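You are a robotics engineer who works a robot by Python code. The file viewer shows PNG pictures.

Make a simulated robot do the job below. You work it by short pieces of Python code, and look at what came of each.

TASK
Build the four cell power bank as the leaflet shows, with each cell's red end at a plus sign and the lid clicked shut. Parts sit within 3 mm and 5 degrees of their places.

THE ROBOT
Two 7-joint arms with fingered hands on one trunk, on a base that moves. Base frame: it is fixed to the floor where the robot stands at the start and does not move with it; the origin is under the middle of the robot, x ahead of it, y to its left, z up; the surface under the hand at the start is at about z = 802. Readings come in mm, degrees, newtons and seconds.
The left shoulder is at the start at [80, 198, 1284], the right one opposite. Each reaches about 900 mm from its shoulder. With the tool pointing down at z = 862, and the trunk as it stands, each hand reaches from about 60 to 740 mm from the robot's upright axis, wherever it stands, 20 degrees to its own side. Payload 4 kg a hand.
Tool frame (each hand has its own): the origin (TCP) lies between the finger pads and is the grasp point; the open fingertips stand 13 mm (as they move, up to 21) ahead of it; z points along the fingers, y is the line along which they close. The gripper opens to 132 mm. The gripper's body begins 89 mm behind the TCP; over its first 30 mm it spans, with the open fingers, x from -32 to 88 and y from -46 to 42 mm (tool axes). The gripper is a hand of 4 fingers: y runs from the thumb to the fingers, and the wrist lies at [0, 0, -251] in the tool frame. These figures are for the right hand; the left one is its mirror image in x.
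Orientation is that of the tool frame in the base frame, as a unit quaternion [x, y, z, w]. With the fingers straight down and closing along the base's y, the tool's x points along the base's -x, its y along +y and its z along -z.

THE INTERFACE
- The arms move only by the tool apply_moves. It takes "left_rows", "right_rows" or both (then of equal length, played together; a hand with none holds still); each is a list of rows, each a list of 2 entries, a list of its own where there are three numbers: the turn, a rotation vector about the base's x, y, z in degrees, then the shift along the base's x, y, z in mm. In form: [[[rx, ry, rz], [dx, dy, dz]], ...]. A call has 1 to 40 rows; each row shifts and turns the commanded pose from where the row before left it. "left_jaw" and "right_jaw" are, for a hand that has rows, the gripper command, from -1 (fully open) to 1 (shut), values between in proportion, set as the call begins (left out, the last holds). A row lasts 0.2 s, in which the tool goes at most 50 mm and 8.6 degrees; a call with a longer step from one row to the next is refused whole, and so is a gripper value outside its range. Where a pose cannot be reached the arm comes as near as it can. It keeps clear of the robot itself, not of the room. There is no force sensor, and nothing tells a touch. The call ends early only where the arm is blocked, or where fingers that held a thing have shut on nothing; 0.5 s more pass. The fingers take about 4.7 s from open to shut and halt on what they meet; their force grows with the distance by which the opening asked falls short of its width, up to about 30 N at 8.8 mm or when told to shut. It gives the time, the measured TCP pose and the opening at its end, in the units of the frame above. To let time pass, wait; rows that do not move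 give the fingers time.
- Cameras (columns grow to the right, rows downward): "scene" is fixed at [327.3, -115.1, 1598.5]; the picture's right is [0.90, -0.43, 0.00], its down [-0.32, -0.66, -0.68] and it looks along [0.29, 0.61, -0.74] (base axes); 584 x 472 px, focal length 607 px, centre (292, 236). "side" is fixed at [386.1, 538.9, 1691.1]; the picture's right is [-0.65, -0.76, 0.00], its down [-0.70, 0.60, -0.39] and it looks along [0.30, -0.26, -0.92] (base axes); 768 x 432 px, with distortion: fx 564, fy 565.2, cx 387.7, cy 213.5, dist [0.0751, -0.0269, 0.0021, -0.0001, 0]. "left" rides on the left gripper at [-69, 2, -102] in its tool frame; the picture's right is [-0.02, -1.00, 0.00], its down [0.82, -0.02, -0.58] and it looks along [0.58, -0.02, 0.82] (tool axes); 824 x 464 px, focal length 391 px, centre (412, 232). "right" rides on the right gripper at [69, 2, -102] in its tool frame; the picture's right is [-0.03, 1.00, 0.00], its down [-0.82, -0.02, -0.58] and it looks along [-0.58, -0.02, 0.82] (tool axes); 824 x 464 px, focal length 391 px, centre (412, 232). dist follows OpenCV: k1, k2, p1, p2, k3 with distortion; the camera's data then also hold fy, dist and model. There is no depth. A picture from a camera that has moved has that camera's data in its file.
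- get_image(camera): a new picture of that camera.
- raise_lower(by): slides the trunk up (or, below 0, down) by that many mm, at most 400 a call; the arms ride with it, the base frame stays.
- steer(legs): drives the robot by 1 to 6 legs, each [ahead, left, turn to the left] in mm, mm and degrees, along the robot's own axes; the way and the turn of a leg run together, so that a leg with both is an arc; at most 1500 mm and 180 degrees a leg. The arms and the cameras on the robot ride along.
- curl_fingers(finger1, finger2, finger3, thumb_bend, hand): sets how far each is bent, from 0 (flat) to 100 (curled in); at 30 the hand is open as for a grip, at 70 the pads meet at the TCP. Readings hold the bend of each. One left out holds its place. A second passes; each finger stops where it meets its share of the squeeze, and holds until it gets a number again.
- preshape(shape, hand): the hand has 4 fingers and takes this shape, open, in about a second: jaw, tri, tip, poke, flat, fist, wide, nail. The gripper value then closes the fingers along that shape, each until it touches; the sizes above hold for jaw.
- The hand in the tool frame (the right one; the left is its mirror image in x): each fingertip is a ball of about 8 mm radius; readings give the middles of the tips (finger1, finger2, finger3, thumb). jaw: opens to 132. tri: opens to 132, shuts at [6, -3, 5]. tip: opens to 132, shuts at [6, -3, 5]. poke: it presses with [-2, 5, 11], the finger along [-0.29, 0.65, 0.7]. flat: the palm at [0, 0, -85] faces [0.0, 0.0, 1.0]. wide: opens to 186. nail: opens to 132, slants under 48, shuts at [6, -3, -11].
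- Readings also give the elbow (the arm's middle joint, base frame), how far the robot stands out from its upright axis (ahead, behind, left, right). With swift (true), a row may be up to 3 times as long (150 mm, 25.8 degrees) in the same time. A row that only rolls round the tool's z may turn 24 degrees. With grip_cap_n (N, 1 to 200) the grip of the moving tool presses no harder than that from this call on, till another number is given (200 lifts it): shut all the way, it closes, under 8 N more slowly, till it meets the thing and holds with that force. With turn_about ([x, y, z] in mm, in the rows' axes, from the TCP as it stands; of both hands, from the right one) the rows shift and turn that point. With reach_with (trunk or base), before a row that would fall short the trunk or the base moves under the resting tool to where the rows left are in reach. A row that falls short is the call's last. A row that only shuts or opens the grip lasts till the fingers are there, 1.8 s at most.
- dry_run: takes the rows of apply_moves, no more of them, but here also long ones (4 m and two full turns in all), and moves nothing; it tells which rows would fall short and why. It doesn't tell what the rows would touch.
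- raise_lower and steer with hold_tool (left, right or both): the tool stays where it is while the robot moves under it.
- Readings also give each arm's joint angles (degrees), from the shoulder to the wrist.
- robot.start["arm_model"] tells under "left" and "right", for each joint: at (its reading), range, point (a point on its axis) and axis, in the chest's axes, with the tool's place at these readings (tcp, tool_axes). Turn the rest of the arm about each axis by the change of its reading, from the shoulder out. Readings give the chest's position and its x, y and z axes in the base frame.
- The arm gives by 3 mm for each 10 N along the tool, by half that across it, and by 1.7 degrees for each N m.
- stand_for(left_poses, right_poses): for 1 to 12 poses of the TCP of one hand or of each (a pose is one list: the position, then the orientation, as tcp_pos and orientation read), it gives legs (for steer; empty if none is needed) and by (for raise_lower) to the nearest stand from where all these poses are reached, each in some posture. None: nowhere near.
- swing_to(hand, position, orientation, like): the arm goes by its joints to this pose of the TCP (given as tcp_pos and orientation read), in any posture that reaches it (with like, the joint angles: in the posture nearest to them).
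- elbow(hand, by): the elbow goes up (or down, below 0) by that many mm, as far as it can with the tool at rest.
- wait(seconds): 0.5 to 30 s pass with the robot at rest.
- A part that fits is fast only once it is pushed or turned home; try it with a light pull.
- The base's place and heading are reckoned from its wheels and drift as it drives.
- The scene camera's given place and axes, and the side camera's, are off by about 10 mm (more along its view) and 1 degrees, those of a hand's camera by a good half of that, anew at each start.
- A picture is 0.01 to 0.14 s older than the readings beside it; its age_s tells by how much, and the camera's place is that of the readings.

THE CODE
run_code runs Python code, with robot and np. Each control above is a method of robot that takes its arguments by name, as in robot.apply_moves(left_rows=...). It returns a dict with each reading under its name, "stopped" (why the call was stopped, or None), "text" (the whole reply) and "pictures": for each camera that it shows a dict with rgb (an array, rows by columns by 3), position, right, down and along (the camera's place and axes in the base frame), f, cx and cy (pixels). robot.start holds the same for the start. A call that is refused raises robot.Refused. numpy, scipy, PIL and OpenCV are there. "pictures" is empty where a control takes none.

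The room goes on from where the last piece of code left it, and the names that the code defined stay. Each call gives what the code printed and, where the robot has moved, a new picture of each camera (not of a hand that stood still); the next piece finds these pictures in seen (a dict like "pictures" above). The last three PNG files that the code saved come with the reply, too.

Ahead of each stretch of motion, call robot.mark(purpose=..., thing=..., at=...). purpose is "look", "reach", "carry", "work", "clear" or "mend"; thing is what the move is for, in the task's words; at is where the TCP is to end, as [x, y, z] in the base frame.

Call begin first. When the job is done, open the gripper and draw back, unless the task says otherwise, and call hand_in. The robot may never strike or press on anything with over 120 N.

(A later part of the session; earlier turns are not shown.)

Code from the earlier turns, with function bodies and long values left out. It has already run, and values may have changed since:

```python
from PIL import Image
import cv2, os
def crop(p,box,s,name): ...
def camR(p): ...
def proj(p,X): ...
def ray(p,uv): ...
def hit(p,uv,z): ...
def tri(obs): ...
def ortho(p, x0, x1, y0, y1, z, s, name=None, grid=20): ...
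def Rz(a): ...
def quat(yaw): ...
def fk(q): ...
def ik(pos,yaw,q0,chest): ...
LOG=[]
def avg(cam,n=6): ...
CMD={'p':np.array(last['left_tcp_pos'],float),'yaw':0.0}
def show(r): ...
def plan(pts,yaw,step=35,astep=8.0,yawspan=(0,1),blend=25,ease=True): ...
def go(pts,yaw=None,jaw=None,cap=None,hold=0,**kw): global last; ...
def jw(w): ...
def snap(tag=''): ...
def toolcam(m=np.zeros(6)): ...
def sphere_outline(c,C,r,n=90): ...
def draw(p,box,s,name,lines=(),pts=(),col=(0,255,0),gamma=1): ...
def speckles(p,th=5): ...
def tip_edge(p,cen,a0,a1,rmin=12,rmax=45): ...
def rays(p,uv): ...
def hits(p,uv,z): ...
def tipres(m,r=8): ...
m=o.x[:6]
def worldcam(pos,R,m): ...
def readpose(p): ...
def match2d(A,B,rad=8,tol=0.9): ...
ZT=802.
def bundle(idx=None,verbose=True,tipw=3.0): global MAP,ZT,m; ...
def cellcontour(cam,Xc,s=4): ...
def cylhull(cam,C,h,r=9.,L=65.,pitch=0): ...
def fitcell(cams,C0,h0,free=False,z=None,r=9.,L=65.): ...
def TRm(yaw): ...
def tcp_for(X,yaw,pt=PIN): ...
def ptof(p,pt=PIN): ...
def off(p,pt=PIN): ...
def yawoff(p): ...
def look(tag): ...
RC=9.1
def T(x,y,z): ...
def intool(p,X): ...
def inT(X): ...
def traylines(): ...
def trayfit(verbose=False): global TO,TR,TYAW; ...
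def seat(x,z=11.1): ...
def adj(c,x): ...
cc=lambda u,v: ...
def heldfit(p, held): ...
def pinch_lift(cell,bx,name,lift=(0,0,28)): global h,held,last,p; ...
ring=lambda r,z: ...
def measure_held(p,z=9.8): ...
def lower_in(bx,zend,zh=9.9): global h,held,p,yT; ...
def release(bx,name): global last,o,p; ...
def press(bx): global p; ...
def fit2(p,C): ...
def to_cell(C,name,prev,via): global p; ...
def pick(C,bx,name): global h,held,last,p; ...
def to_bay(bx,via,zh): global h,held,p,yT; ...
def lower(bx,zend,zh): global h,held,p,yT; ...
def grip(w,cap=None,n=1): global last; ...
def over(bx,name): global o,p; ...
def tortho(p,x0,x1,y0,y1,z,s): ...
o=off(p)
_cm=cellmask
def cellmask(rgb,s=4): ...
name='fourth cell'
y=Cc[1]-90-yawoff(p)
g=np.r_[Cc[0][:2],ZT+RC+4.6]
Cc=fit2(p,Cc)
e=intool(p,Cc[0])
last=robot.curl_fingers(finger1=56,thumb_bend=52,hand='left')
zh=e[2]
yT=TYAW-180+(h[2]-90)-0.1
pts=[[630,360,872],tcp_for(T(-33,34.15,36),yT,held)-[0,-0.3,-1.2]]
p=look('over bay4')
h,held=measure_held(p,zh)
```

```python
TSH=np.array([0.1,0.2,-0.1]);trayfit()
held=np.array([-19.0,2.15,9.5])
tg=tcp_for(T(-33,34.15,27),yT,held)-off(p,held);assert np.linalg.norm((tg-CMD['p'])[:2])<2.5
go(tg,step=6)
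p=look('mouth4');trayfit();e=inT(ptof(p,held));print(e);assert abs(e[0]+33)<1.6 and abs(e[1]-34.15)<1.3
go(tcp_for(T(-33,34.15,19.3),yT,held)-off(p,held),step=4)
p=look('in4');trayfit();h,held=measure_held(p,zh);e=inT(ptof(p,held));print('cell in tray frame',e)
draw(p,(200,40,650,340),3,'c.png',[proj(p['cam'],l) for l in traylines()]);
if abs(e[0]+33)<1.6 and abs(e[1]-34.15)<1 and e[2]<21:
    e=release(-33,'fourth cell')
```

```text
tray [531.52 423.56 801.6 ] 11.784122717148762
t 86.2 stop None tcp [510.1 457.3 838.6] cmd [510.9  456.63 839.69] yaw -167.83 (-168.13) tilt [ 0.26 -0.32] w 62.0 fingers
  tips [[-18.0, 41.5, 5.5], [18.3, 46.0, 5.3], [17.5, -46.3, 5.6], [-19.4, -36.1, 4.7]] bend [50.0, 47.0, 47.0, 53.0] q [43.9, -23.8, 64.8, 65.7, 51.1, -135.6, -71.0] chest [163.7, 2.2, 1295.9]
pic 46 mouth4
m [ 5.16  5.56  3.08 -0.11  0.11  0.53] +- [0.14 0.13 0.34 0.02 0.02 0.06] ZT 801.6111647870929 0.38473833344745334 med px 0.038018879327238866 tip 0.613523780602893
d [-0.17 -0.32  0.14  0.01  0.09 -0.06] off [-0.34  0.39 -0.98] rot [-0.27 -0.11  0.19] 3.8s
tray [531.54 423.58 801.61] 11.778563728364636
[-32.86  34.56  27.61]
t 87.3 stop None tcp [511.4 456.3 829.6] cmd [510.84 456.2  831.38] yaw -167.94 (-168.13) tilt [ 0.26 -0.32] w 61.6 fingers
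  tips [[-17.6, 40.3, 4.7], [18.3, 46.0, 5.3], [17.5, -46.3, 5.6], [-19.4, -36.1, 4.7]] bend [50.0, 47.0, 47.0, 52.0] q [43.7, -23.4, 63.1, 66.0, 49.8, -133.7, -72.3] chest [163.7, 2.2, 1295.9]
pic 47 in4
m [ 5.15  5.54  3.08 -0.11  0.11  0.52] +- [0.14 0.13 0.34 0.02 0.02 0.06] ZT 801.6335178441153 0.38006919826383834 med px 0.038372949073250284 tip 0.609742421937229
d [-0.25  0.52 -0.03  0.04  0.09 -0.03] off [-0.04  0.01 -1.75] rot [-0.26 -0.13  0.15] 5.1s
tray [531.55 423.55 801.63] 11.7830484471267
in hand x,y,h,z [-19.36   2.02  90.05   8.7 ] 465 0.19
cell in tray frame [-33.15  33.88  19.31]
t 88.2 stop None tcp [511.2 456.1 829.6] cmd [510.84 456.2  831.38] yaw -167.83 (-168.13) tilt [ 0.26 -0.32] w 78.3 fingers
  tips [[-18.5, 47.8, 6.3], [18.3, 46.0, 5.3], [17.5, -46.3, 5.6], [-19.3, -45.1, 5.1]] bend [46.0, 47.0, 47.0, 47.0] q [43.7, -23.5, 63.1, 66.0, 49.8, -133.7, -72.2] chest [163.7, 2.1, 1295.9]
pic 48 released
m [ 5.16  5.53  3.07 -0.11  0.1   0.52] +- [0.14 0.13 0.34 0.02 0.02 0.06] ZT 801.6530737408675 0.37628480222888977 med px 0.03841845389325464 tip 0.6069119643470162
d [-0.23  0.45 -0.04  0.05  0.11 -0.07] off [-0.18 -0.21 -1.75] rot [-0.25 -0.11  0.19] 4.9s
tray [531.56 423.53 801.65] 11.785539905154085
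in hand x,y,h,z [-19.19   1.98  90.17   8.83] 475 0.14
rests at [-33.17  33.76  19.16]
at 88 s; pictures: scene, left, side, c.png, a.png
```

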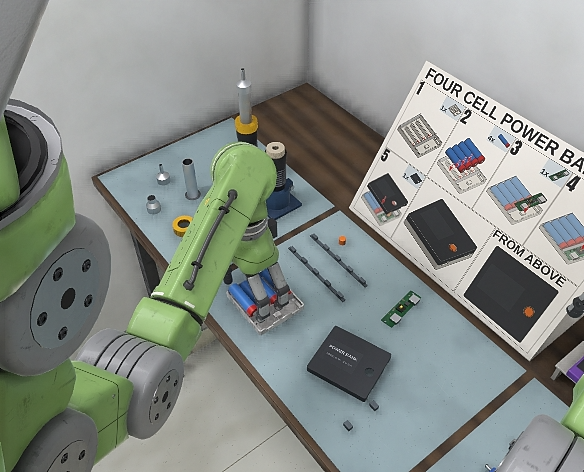

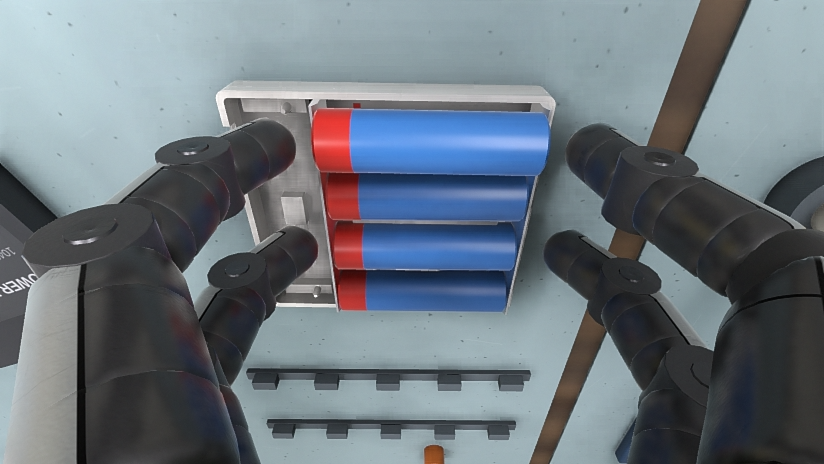

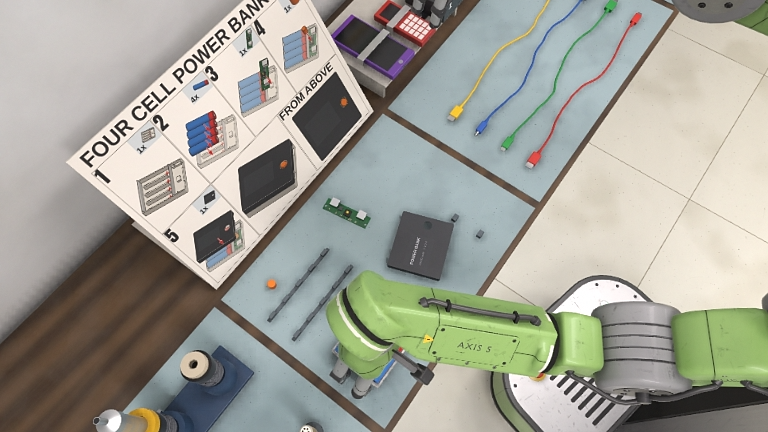

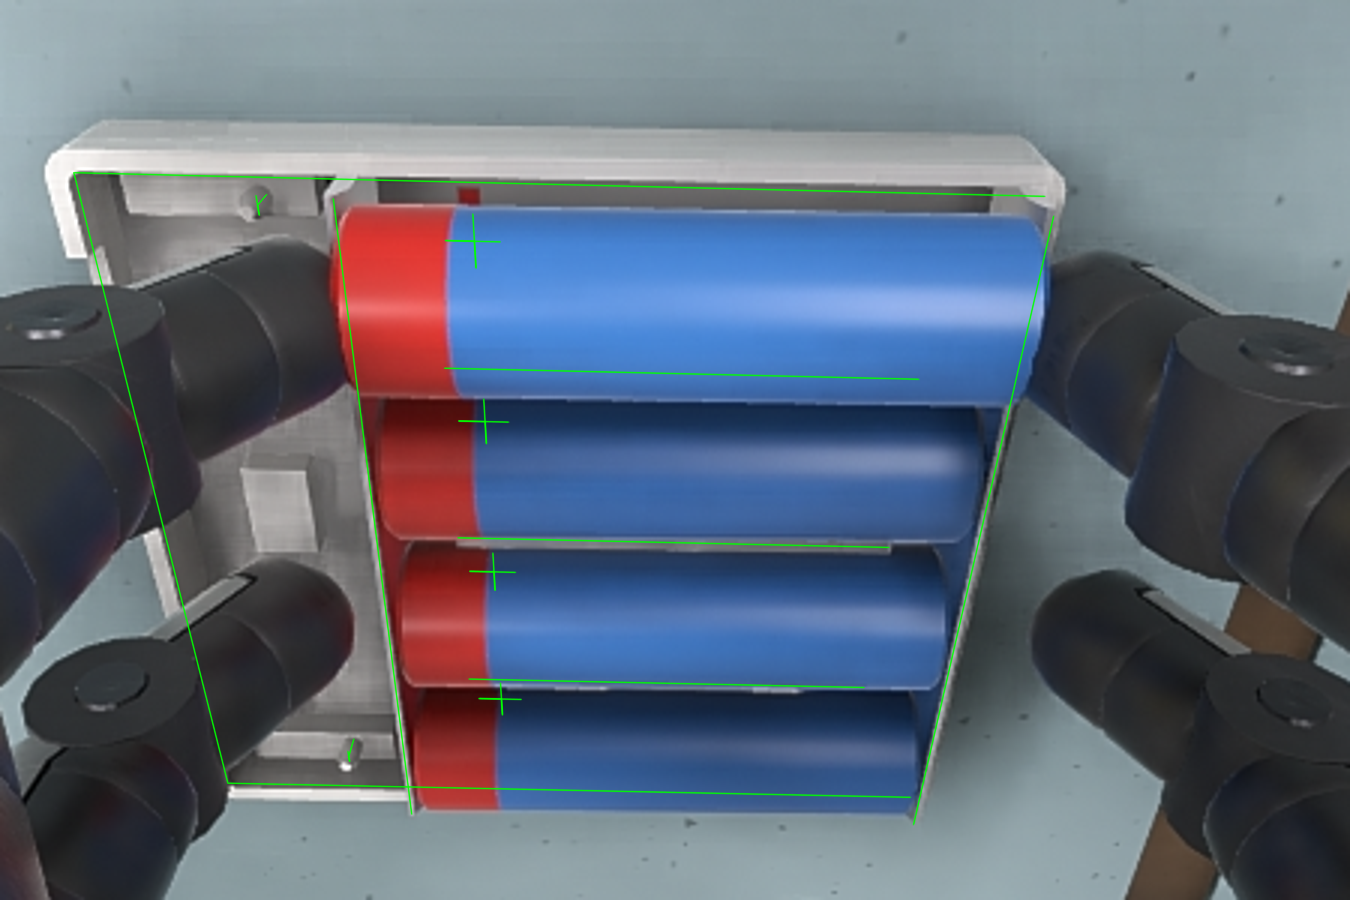

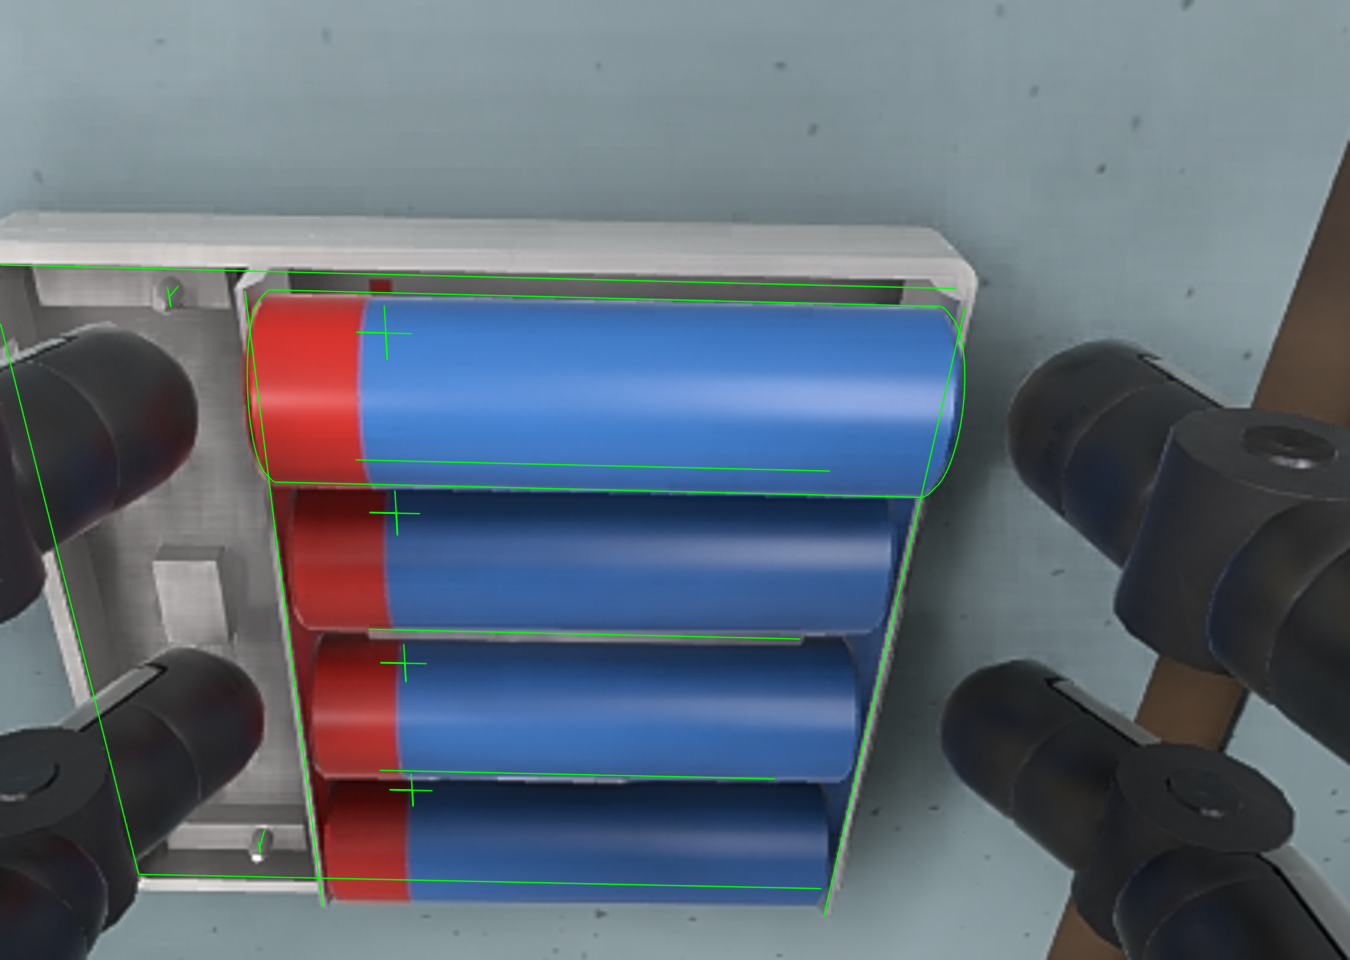

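```python
robot.mark(purpose="work",thing='fourth cell',at=[float(v) for v in tcp_for(T(-33,34.15,29),CMD['yaw'])])
go(CMD['p']+[0,0,14],step=10)
go(tcp_for(T(-33,34.15,40),CMD['yaw'])-o,jaw=jw(34),step=1.0,hold=4)
p=look('over cell4');trayfit();e=inT(ptof(p));print(e);o=off(p)
assert abs(e[0]+33)<2.5 and abs(e[1]-34.15)<3 and last['left_width']<38
press(-32.7)
draw(p,(200,40,650,340),3,'b.png',[seat(x) for x in (-33,-11,11,33)]);
```

```text
t 88.9 stop None tcp [512.4 455.3 842.7] cmd [510.84 456.2  845.38] yaw -167.83 (-168.13) tilt [ 0.25 -0.2 ] w 77.9 fingers
  tips [[-18.5, 47.8, 6.3], [18.3, 46.0, 5.3], [17.5, -46.3, 5.6], [-19.3, -45.1, 5.1]] bend [46.0, 47.0, 47.0, 47.0] q [43.6, -23.9, 64.6, 65.8, 50.7, -135.1, -71.2] chest [163.4, 1.4, 1301.1]
t 91.9 stop None tcp [511.3 454.6 846.4] cmd [510.19 454.42 848.4 ] yaw -167.83 (-168.13) tilt [ 0.26 -0.32] w 32.8 tip
  tips [[-17.8, 25.6, 5.0], [19.0, 23.3, 4.9], [17.3, -24.7, 5.7], [-18.6, -25.4, 6.3]] bend [60.0, 60.0, 60.0, 60.0] q [43.6, -24.5, 65.4, 65.9, 51.2, -135.8, -70.7] chest [163.4, 1.4, 1301.1]
pic 49 over cell4
m [ 5.13  5.52  3.04 -0.11  0.1   0.53] +- [0.13 0.13 0.34 0.02 0.02 0.06] ZT 801.7010605066287 0.3732340056783765 med px 0.03859677476478905 tip 0.6081285668130754
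d [-0.86 -0.23  0.11  0.02  0.1  -0.08] off [ 0.28 -0.18 -2.62] rot [-0.25 -0.11  0.19] 5.4s
tray [531.61 423.54 801.7 ] 11.774239723593915
[-32.59  34.08  39.08]
t 93.8 stop None tcp [510.6 454.9 835. ] cmd [510.06 454.47 831.82] yaw -167.83 (-168.13) tilt [ 0.25 -0.2 ] w 33.9 tip
  tips [[-17.8, 25.6, 5.0], [17.8, 24.8, 5.2], [17.9, -23.3, 4.6], [-17.7, -24.6, 5.5]] bend [60.0, 60.0, 60.0, 60.0] q [43.7, -23.3, 63.0, 65.7, 49.5, -133.3, -72.4] chest [162.1, 0.9, 1302.4]
pic 50 press cell
m [ 5.13  5.51  3.04 -0.11  0.1   0.53] +- [0.13 0.12 0.34 0.02 0.02 0.05] ZT 801.6918932376274 0.3705552118710838 med px 0.038723268029827757 tip 0.607169452585926
d [-0.07  0.22  0.71 -0.    0.01 -0.07] off [0.99 0.77 3.84] rot [-0.14 -0.19  0.27] 4.1s
tray [531.61 423.53 801.69] 11.775300270236038
tips at [-31.82  34.95  28.96]
at 94 s; pictures: scene, left, side, b.png
```

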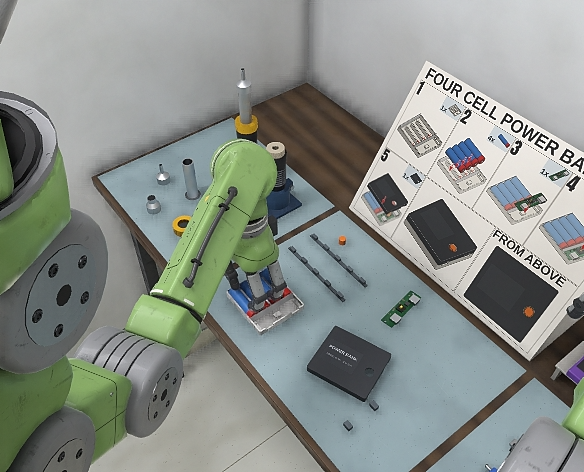

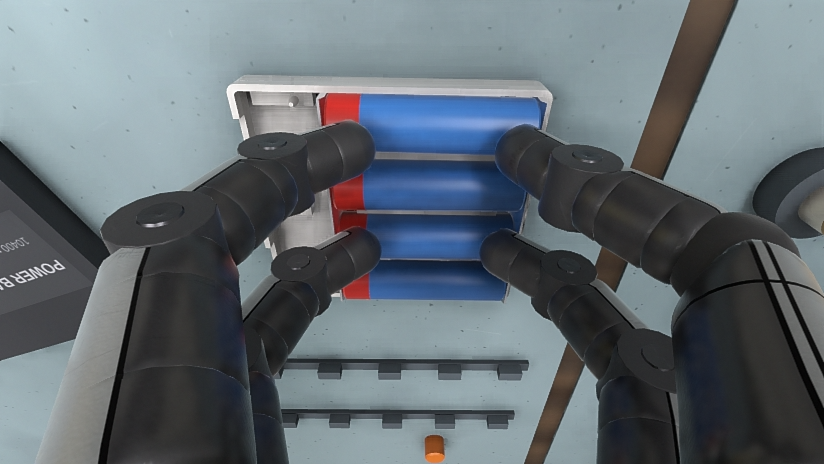

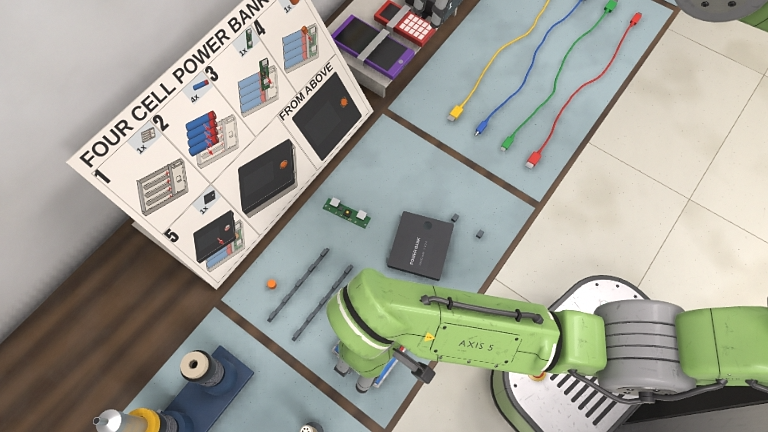

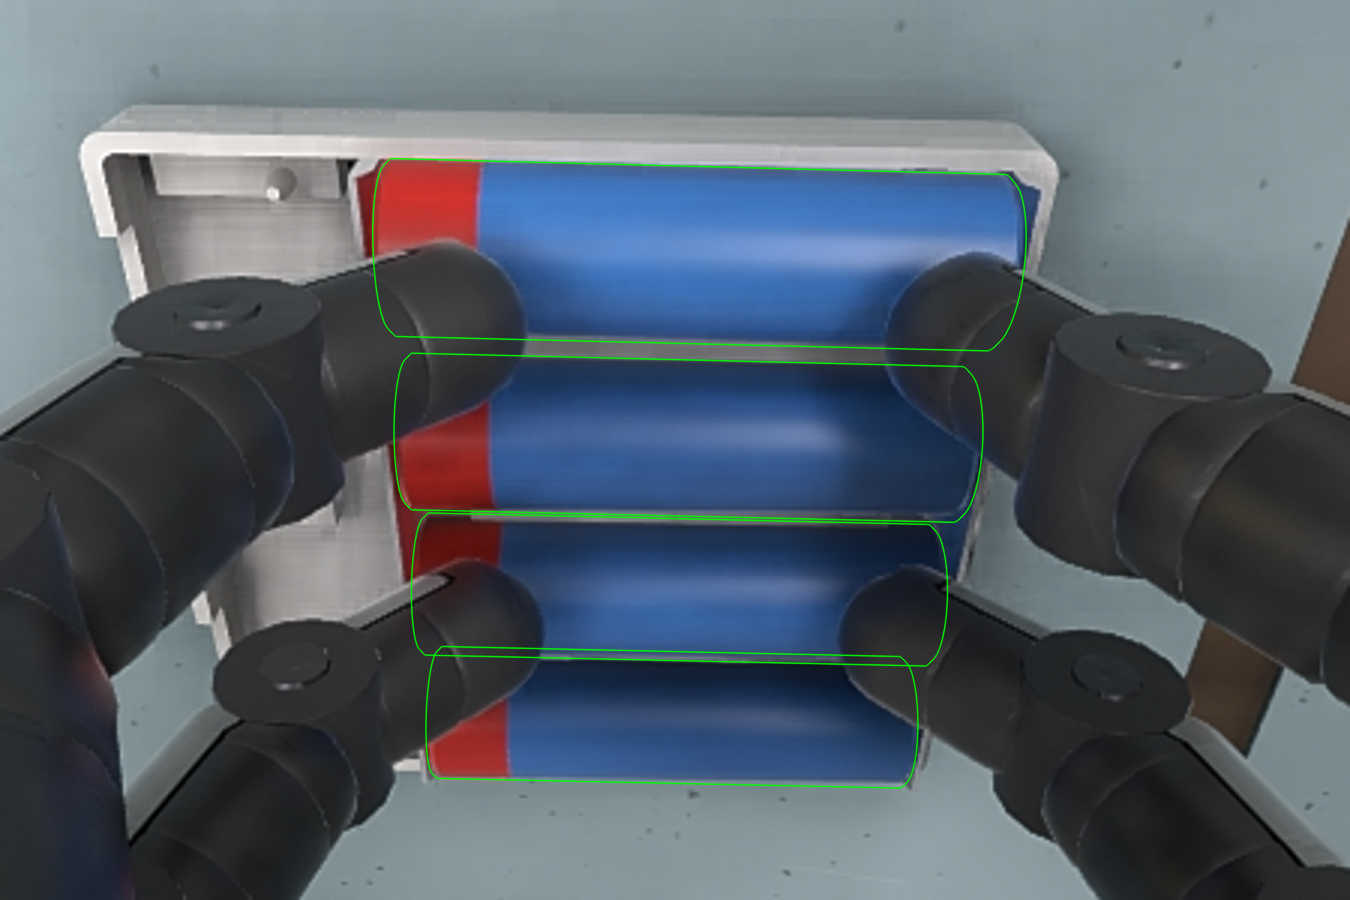

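```python
draw(LOG[18],(95,5,415,160),4.6,'a.png',gamma=.8);
a=draw(LOG[29],(680,30,824,200),6,None,gamma=.8);b=draw(LOG[3],(150,0,250,102),10,None,gamma=.8)
Image.fromarray(a).save('b.png');Image.fromarray(b).save('c.png')
```

```text
at 94 s; pictures: a.png, b.png, c.png
```

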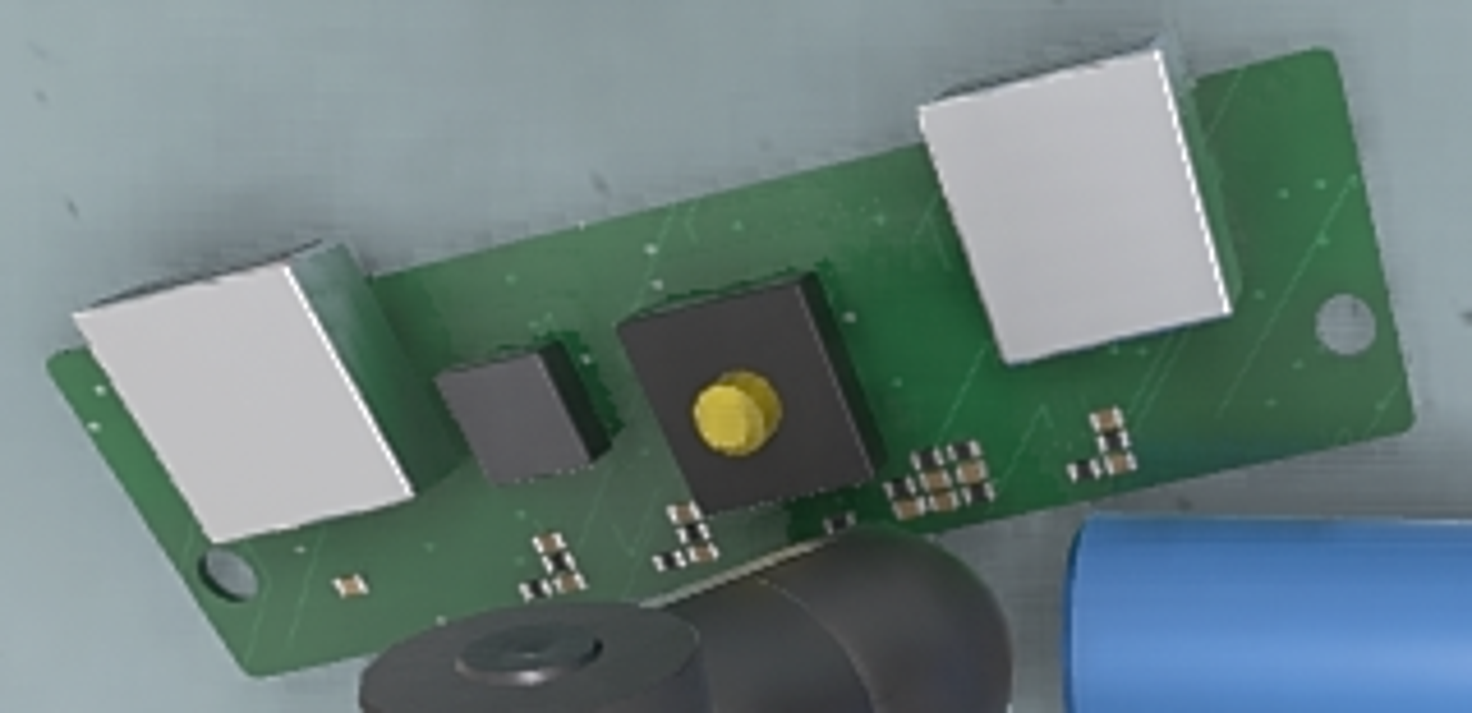

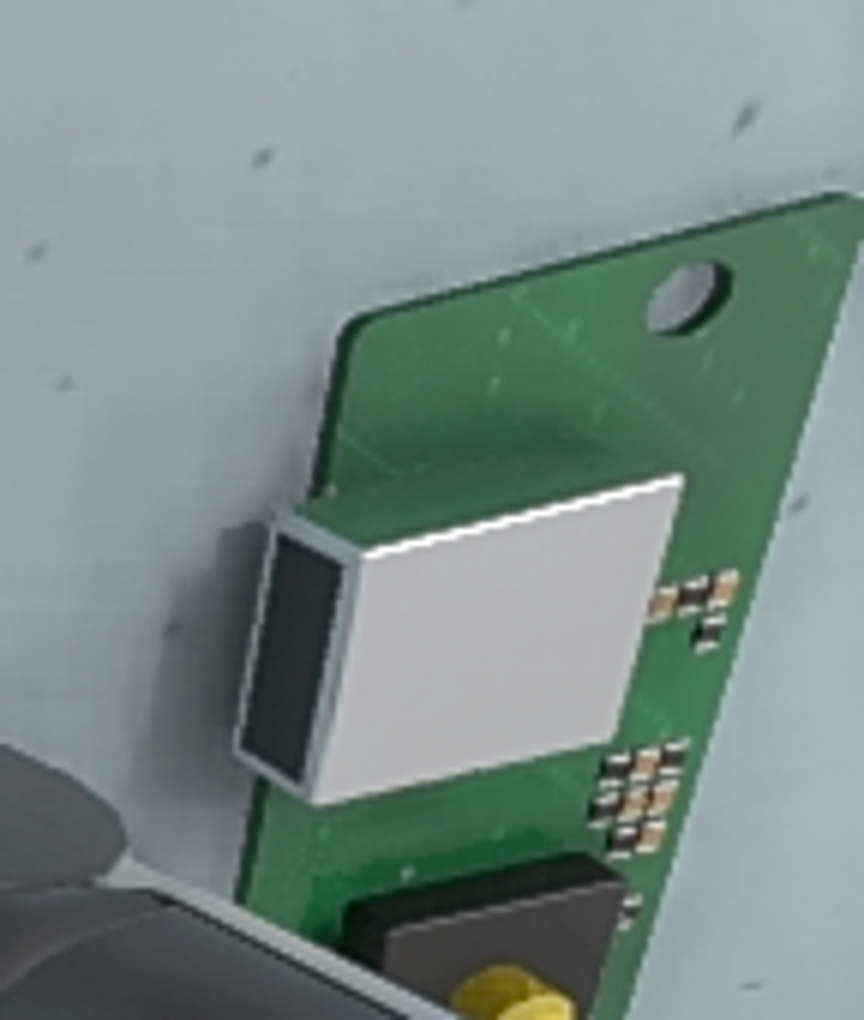

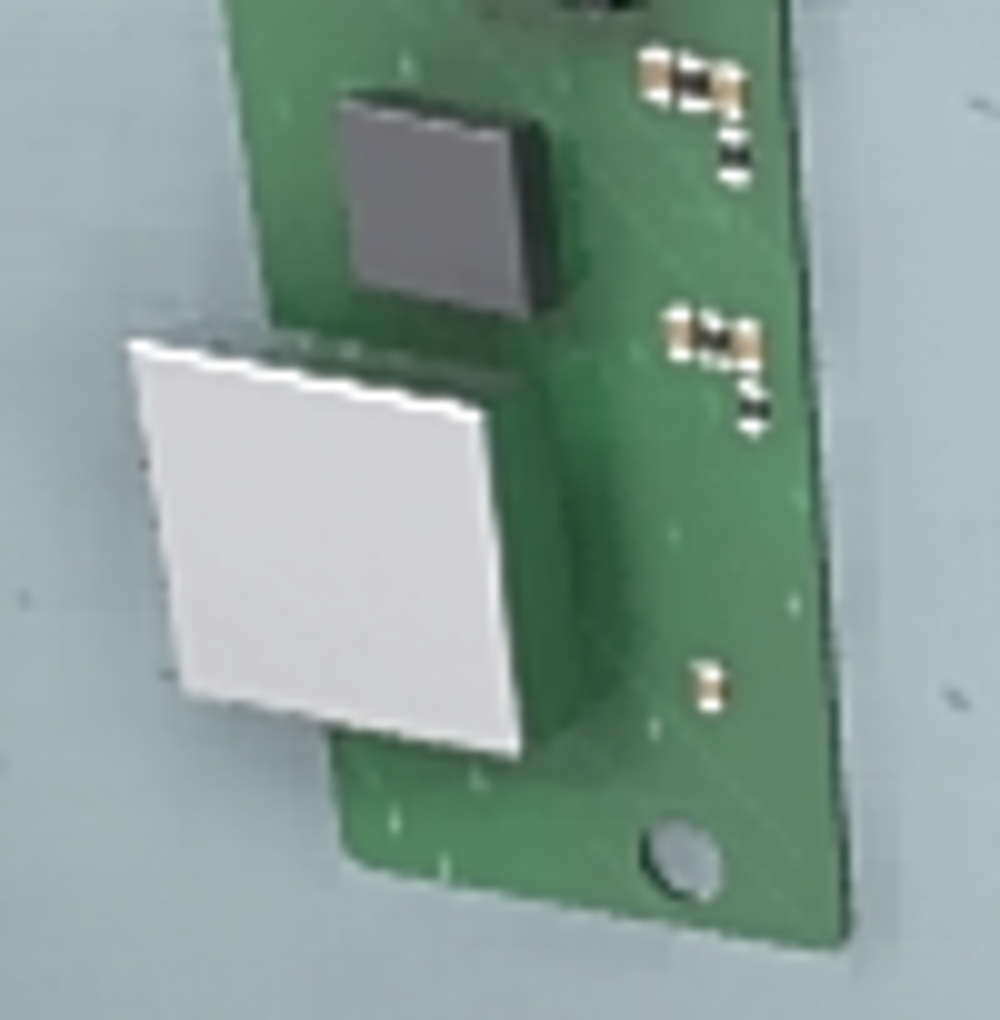

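```python
BB={18:(95,5,4.6),29:(680,30,6),3:(150,0,10),16:(80,0,3.4)}
FB={'holeN':{18:(1346,324),29:(689,298),16:(1039,181)},'holeF':{18:(228,574),3:(681,858),16:(360,336)},
'uN_out_front':{18:(1161,48),29:(361,552)},'uN_out_back':{18:(1231,311),29:(683,476)},'uN_in_back':{18:(1009,364),29:(613,739)},'uN_in_front':{18:(919,108),29:(311,805)},
'uF_out_front':{18:(74,316),3:(183,692)},'uF_out_back':{18:(215,543),3:(521,757)},'uF_in_back':{18:(415,494),3:(484,409)},'uF_in_front':{18:(286,263),3:(129,340)},
'sw_front_N':{18:(801,281),29:(385,931)},'sw_back_N':{18:(875,478),29:(625,880)},'chip':{18:(594,464),3:(505,129)},'smd':{18:(1106,419),29:(662,603)},'smd2':{18:(349,585),3:(709,686)}}
XB={k:tri([(LOG[i]['cam'],(BB[i][0]+u/BB[i][2],BB[i][1]+v/BB[i][2])) for i,(u,v) in o_.items()]) for k,o_ in FB.items()}
BO=(XB['holeN'][0]+XB['holeF'][0])/2;BO[2]=ZT;d=XB['holeF'][0]-XB['holeN'][0];BYAW=np.degrees(np.arctan2(d[1],d[0]));BR=Rz(BYAW).as_matrix()
print(BO,BYAW)
inB=lambda X:BR.T@(np.array(X)-BO)
for k,(X,e) in XB.items():print(k,inB(X),np.abs(e).max().round(2))
c18=LOG[18]['cam'];f18=lambda u,v:(95+u/4.6,5+v/4.6)
for uv in [(40,355),(1332,43),(1418,428),(252,680)]:print('corner',inB(hit(c18,f18(*uv),ZT+1.6)))
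for uv in [(617,327),(707,517)]:print('sw',inB(hit(c18,f18(*uv),XB['sw_back_N'][0][2])))
print('stem',inB(tri([(c18,f18(724,417)),(LOG[31]['cam'],(709.3,173.3)),(LOG[44]['cam'],(246.5,230.5))])[0]))
print('pin near top',inT(tri([(LOG[50]['cam'],(200+276/3,40+192/3)),(LOG[25]['cam'],(230+853/3,10+748/3)),(LOG[2]['cam'],(515+1089/5,15+298/5))])[0]))
print('pin far top',inT(tri([(LOG[47]['cam'],(200+346/3,40+764/3)),(LOG[25]['cam'],(230+1014/3,10+112/3)),(LOG[2]['cam'],(515+262/5,15+312/5))])[0]))
print('ledge near corner',inT(tri([(LOG[50]['cam'],(200+157/3,40+194/3)),(LOG[2]['cam'],(515+1098/5,15+127/5))])[0]))
draw(LOG[50],(260,85,330,125),14,'a.png');draw(LOG[2],(700,50,770,95),14,'b.png');
```

```text
[724.65 341.84 801.69] 22.084335292978338
holeN [-38.48  -0.     1.21] 0.27
holeF [38.48 -0.    1.07] 0.4
uN_out_front [-32.9  -17.34   7.72] 0.11
uN_out_back [-32.9   -3.66   7.93] 0.03
uN_in_back [-19.26  -3.57   8.02] 0.32
uN_in_front [-19.13 -17.3    7.74] 0.09
uF_out_front [ 32.84 -17.28   7.82] 0.34
uF_out_back [32.95 -3.48  7.73] 0.13
uF_in_back [19.21 -3.59  7.39] 0.32
uF_in_front [ 19.13 -17.28   7.74] 0.09
sw_front_N [-7.94 -9.92  4.74] 0.42
sw_back_N [-7.62  2.02  4.5 ] 0.16
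chip [ 8.92 -2.54  5.02] 0.03
smd [-22.36   2.28   1.69] 0.16
smd2 [30.36  2.22  1.8 ] 0.3
corner [ 41.06 -15.12   1.6 ]
corner [-41.44 -15.06   1.6 ]
corner [-41.49   6.91   1.6 ]
corner [40.91  7.01  1.6 ]
sw [ 3.91 -9.69  4.5 ]
sw [3.77 2.17 4.5 ]
stem [-1.87 -3.85  7.9 ]
pin near top [-38.78  -9.8   10.07]
pin far top [38.24 -9.71 10.09]
ledge near corner [-36.48 -24.2    5.64]
at 94 s; pictures: a.png, b.png
```

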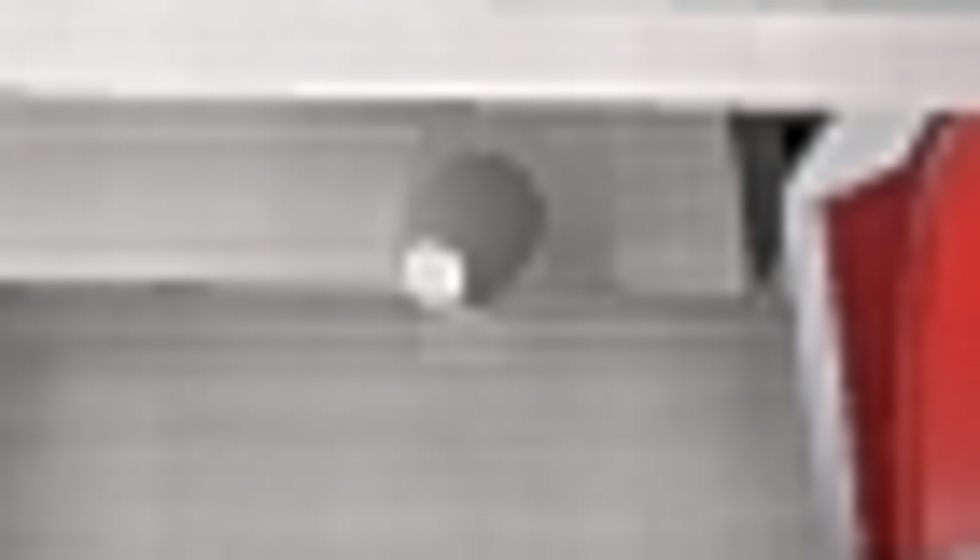

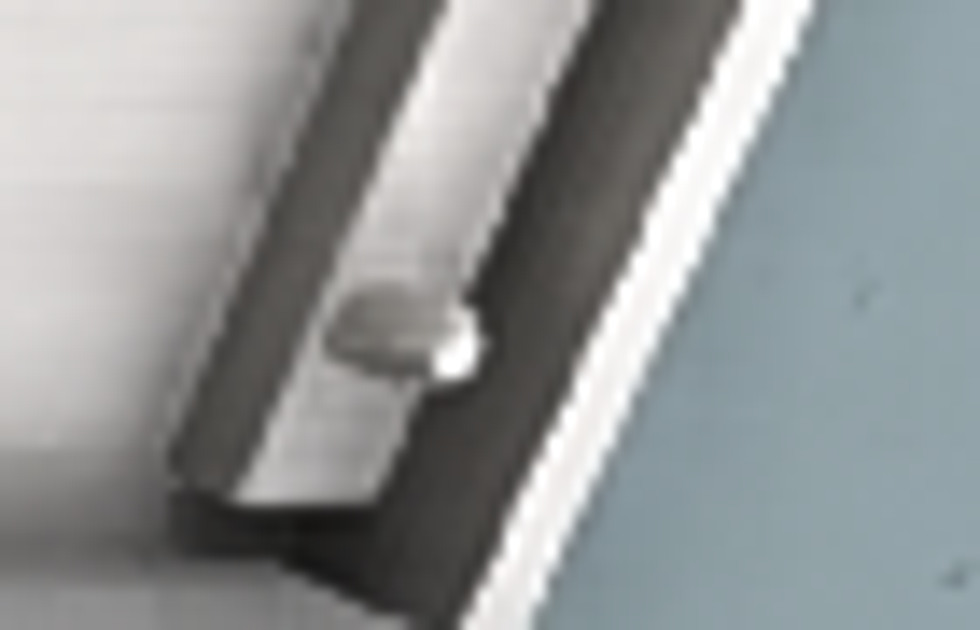

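```python
def Bp(x,y,z): return BO+BR@np.array([x,y,z],float)
def boardlines():
    t=np.linspace(0,2*np.pi,24)
    L=[[(-41.25,-15.05,1.6),(41.25,-15.05,1.6),(41.25,6.95,1.6),(-41.25,6.95,1.6),(-41.25,-15.05,1.6)]]
    for s in(-1,1):
        L.append([(s*19.15,-17.3,7.8),(s*32.9,-17.3,7.8),(s*32.9,-3.55,7.8),(s*19.15,-3.55,7.8),(s*19.15,-17.3,7.8)])
        L.append(np.c_[s*38.5+1.8*np.cos(t),1.8*np.sin(t),np.full(24,1.6)])
    L.append([(-7.8,-9.8,4.6),(3.85,-9.8,4.6),(3.85,2.1,4.6),(-7.8,2.1,4.6),(-7.8,-9.8,4.6)])
    return [np.array(l,float) for l in L]
robot.mark(purpose="clear",thing="fourth cell",at=[float(v) for v in CMD['p']+[0,0,24]])
go(CMD['p']+[0,0,24],step=14)
yb=BYAW-270;gb=Bp(0,-7.8,11.0)
robot.mark(purpose="reach",thing="circuit board",at=[float(v) for v in tcp_for(gb,yb)])
pts=[[620,395,875],tcp_for(gb+[0,0,16],yb)-[0,0,-2]]
txt=robot.dry_run(left_rows=plan(pts,yb,blend=100,step=32))['text'];print(txt);assert 'every row' in txt
go(pts,yaw=yb,jaw=jw(75),blend=100,step=32)
p=look('pre board');print(inB(ptof(p)))
draw(p,(230,20,650,220),3.4,'a.png',[proj(p['cam'],l@BR.T+BO) for l in boardlines()]);
```

```text
t 94.8 stop None tcp [510.6 454.7 853.7] cmd [510.06 454.47 855.82] yaw -167.83 (-168.13) tilt [ 0.14 -0.22] w 35.4 tip
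  tips [[-17.8, 25.6, 5.0], [17.8, 24.8, 5.2], [18.1, -24.7, 5.5], [-17.7, -24.6, 5.5]] bend [60.0, 60.0, 60.0, 59.0] q [43.6, -25.1, 67.2, 65.4, 52.2, -137.2, -69.6] chest [164.3, 2.4, 1301.5]
every row is in reach
left fingertips at the last pose, as now bent (base frame): [[705.0, 326.0, 829.0], [718.0, 292.0, 829.0], [764.0, 311.0, 829.0], [751.0, 344.0, 829.0]]
t 98.2 stop None tcp [735.9 318.7 833.7] cmd [734.35 317.93 835.69] yaw 112.02 (-247.92) tilt [-0.1  -0.35] w 73.9 tip
  tips [[-18.5, 45.4, 5.3], [17.7, 45.5, 5.0], [18.3, -45.4, 4.6], [-17.4, -45.9, 5.5]] bend [48.0, 47.0, 48.0, 48.0] q [13.6, 15.2, 38.0, 47.2, 44.4, -125.3, -127.6] chest [164.8, 2.7, 1301.3]
pic 51 pre board
m [ 5.12  5.53  3.04 -0.11  0.1   0.53] +- [0.13 0.12 0.34 0.02 0.02 0.05] ZT 801.6633749750388 0.369497184452556 med px 0.039223321980960804 tip 0.6096314552549036
d [-0.61 -0.24  0.59 -0.06  0.04 -0.  ] off [ 0.86  0.22 -1.84] rot [-0.42  0.2  -0.08] 5.9s
[ 0.88 -7.92 27.16]
at 98 s; pictures: scene, left, side, a.png
```

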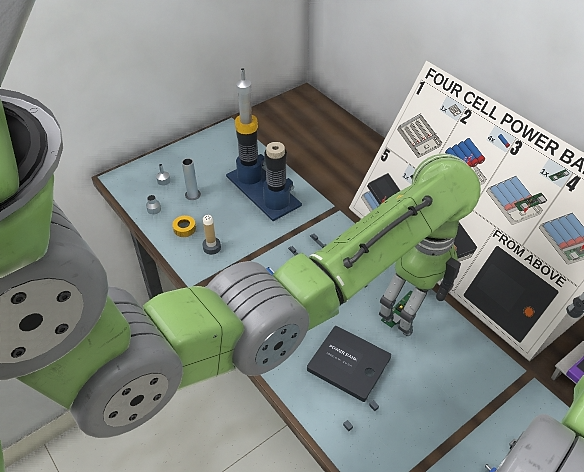

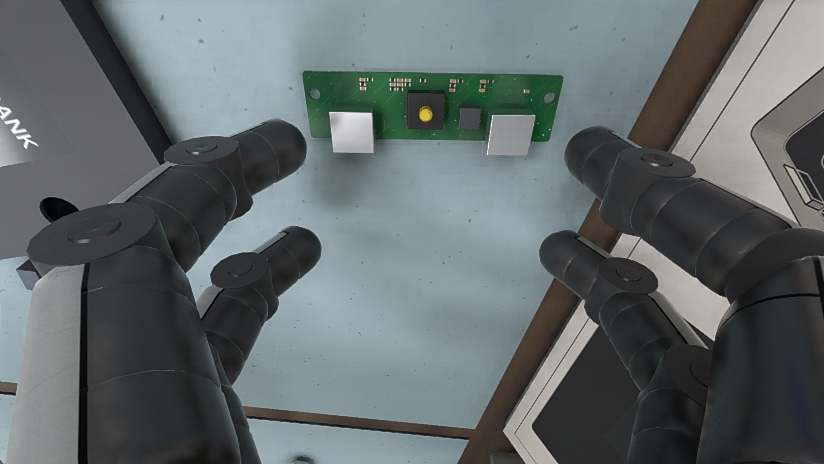

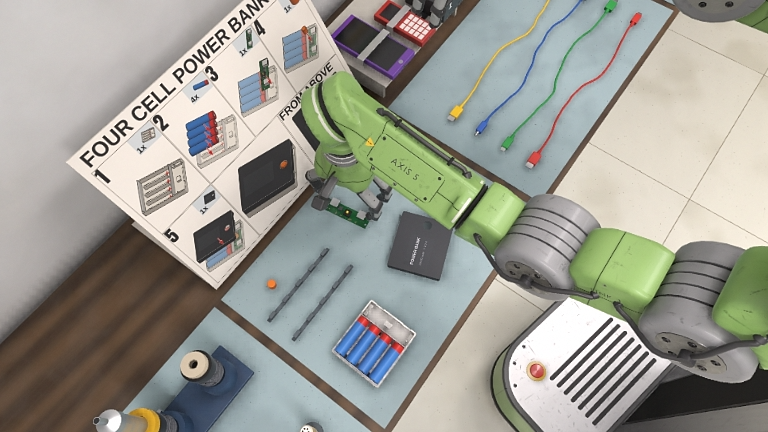

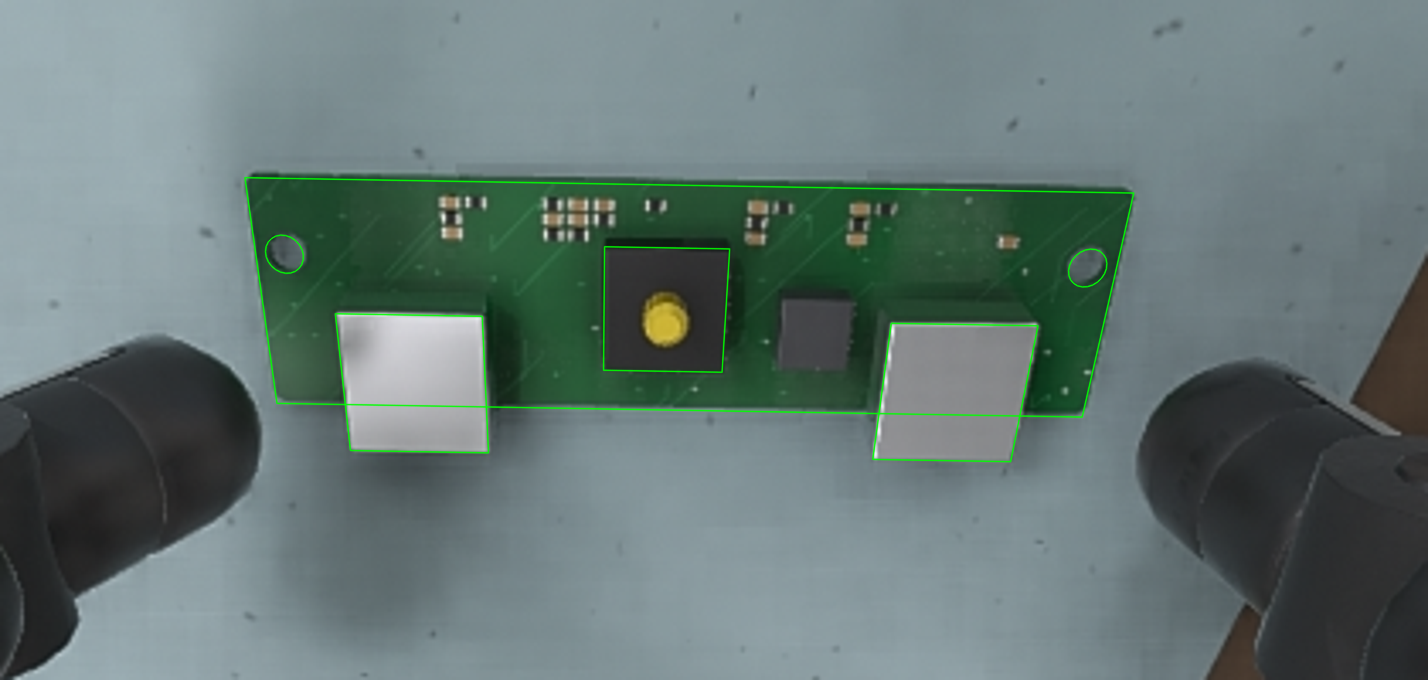

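```python
gb=Bp(0,-7.8,10.7)
go(tcp_for(gb,yb)-off(p),yaw=yb,step=6)
p=look('at board');print(inB(ptof(p)),[inB(ptof(p,t)) for t in p['tips']])
draw(p,(230,40,650,240),3.4,'a.png',[proj(p['cam'],l@BR.T+BO) for l in boardlines()]);
```

```text
t 99.3 stop None tcp [733.8 318.1 817.2] cmd [733.49 317.71 819.23] yaw 112.02 (-247.92) tilt [-0.1  -0.35] w 73.9 tip
  tips [[-18.5, 45.4, 5.3], [17.7, 45.5, 5.0], [18.3, -45.4, 4.6], [-17.4, -45.9, 5.5]] bend [48.0, 47.0, 48.0, 48.0] q [13.6, 15.5, 35.7, 47.2, 42.4, -121.9, -129.6] chest [164.7, 2.7, 1301.3]
pic 52 at board
m [ 5.08  5.52  3.01 -0.11  0.11  0.54] +- [0.12 0.12 0.34 0.02 0.02 0.05] ZT 801.6727604565098 0.3685417696386241 med px 0.039130117454789434 tip 0.6121039504876216
d [-0.46  1.08  0.36 -0.07  0.03  0.04] off [ 0.35  0.16 -1.91] rot [-0.43  0.16  0.02] 5.1s
[-0.49 -7.66 10.63] [array([-45.89,  -7.18,  10.58]), array([-45.98, -43.37,  11.09]), array([ 44.92, -43.95,  11.  ]), array([45.41, -8.25,  9.88])]
at 99 s; pictures: scene, left, side, a.png
```

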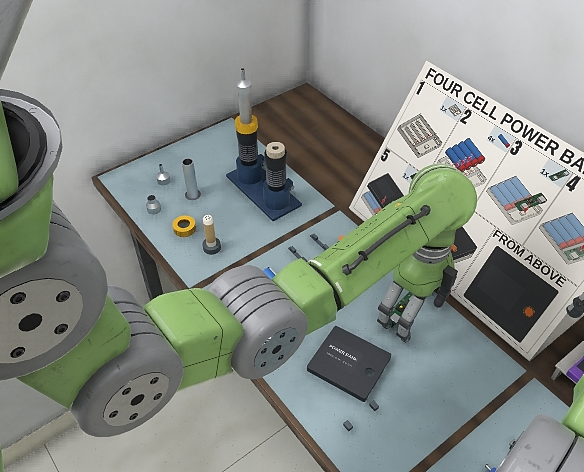

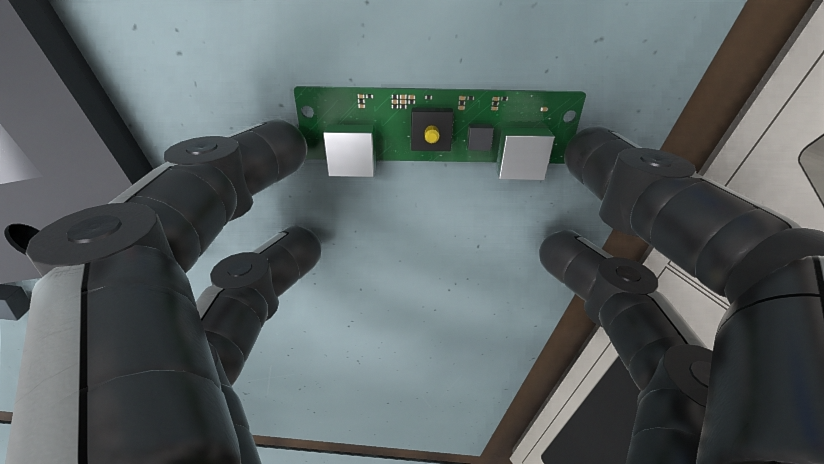

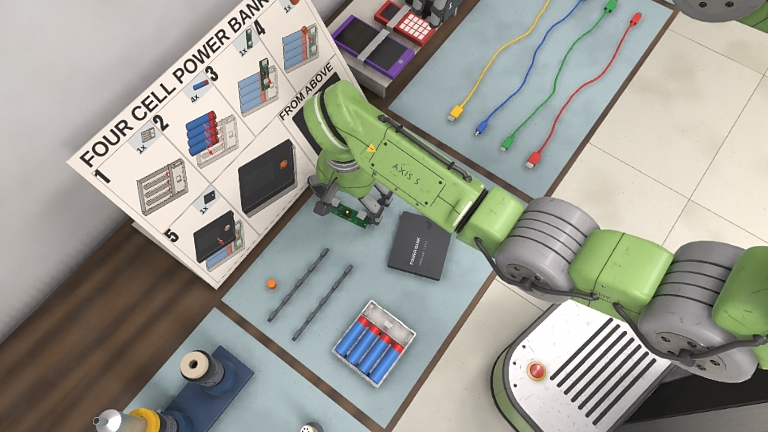

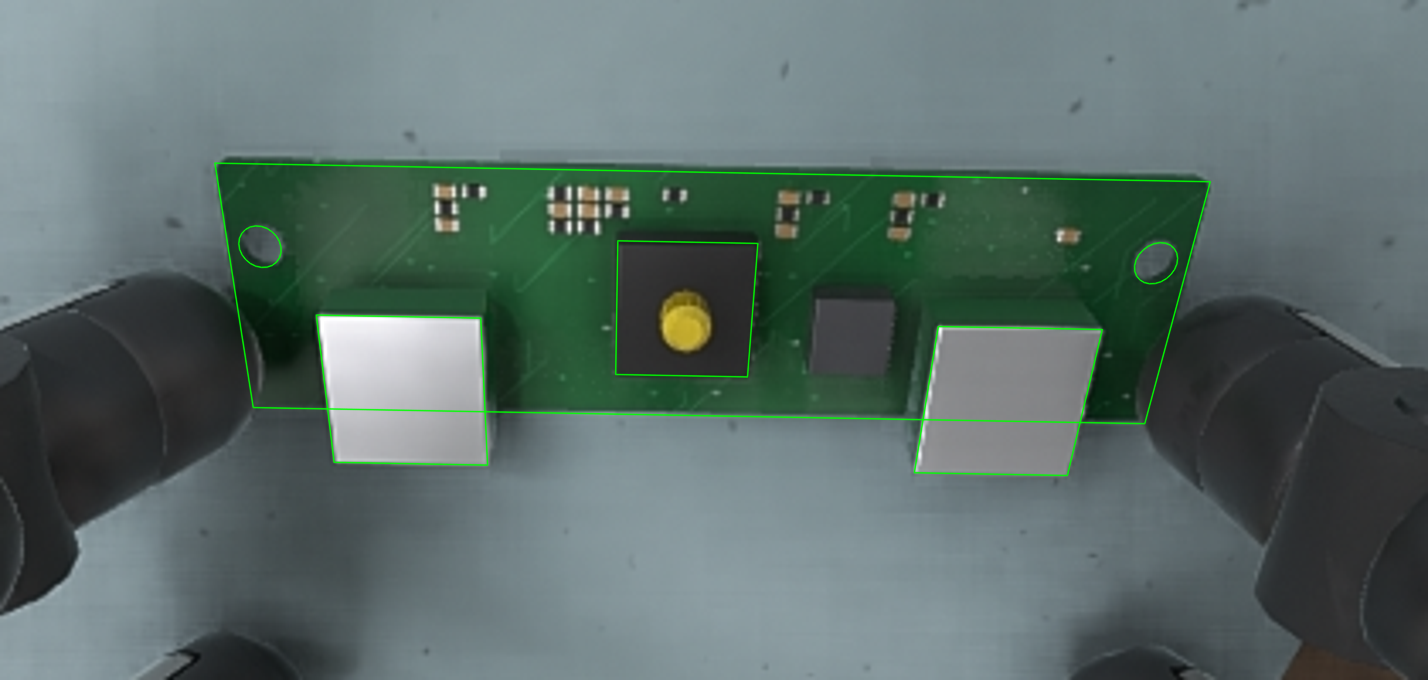

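```python
last=robot.curl_fingers(finger1=55,thumb_bend=51.5,hand='left');show(last)
p=look('grip board');print([inB(ptof(p,t)) for t in p['tips']])
draw(p,(230,40,650,240),3.4,'a.png',[proj(p['cam'],l@BR.T+BO) for l in boardlines()]);
pg=p
if 60<last['left_width']<66:
    robot.mark(purpose="carry",thing="circuit board",at=[float(v) for v in tcp_for(T(0,-17.5,19.5),TYAW-270)])
    go(CMD['p']+[0,0,12],step=5)
    p=look('lift board')
    draw(p,(230,40,650,240),3.4,'b.png',[proj(pg['cam'],l@BR.T+BO) for l in boardlines()]);
```

```text
t 101.0 stop None tcp [733.9 318.8 818.5] cmd [733.49 317.71 819.23] yaw 112.02 (-247.92) tilt [-0.1  -0.35] w 61.6 fingers
  tips [[-18.2, 37.7, 5.0], [17.7, 45.5, 5.0], [18.3, -45.4, 4.6], [-18.4, -40.2, 5.0]] bend [53.0, 47.0, 48.0, 51.0] q [13.6, 15.4, 35.7, 47.3, 42.3, -122.0, -129.5] chest [164.6, 2.6, 1301.4]
pic 53 grip board
m [ 5.07  5.51  3.   -0.11  0.11  0.54] +- [0.12 0.12 0.34 0.02 0.02 0.05] ZT 801.6799724434727 0.36766766084574964 med px 0.03938380159710443 tip 0.6120466913493474
d [ 0.1   0.43  0.12 -0.    0.03  0.05] off [ 0.4   0.34 -1.23] rot [-0.34  0.12  0.04] 6.6s
[array([-38.08,  -7.34,  11.46]), array([-45.85, -43.25,  11.67]), array([ 45.05, -43.78,  11.7 ]), array([39.82, -7.08, 11.14])]
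t 102.4 stop None tcp [732.9 318.1 830.8] cmd [733.49 317.71 831.23] yaw 112.02 (-247.92) tilt [-0.1  -0.35] w 56.7 fingers
  tips [[-17.9, 32.2, 5.5], [17.7, 45.5, 5.0], [18.3, -45.4, 4.6], [-17.6, -38.7, 6.0]] bend [55.0, 47.0, 48.0, 51.0] q [13.6, 14.8, 37.8, 47.4, 43.9, -124.5, -128.1] chest [164.6, 2.6, 1301.3]
pic 54 lift board
m [ 5.06  5.51  2.99 -0.11  0.11  0.54] +- [0.12 0.11 0.34 0.02 0.02 0.05] ZT 801.7016420716157 0.36691265029746883 med px 0.039632808648495374 tip 0.6122450470648606
d [-0.02  0.29 -0.8  -0.04  0.03  0.07] off [-0.2  0.2 -1.8] rot [-0.41  0.12  0.02] 6.0s
at 102 s; pictures: scene, left, side, a.png, b.png
```

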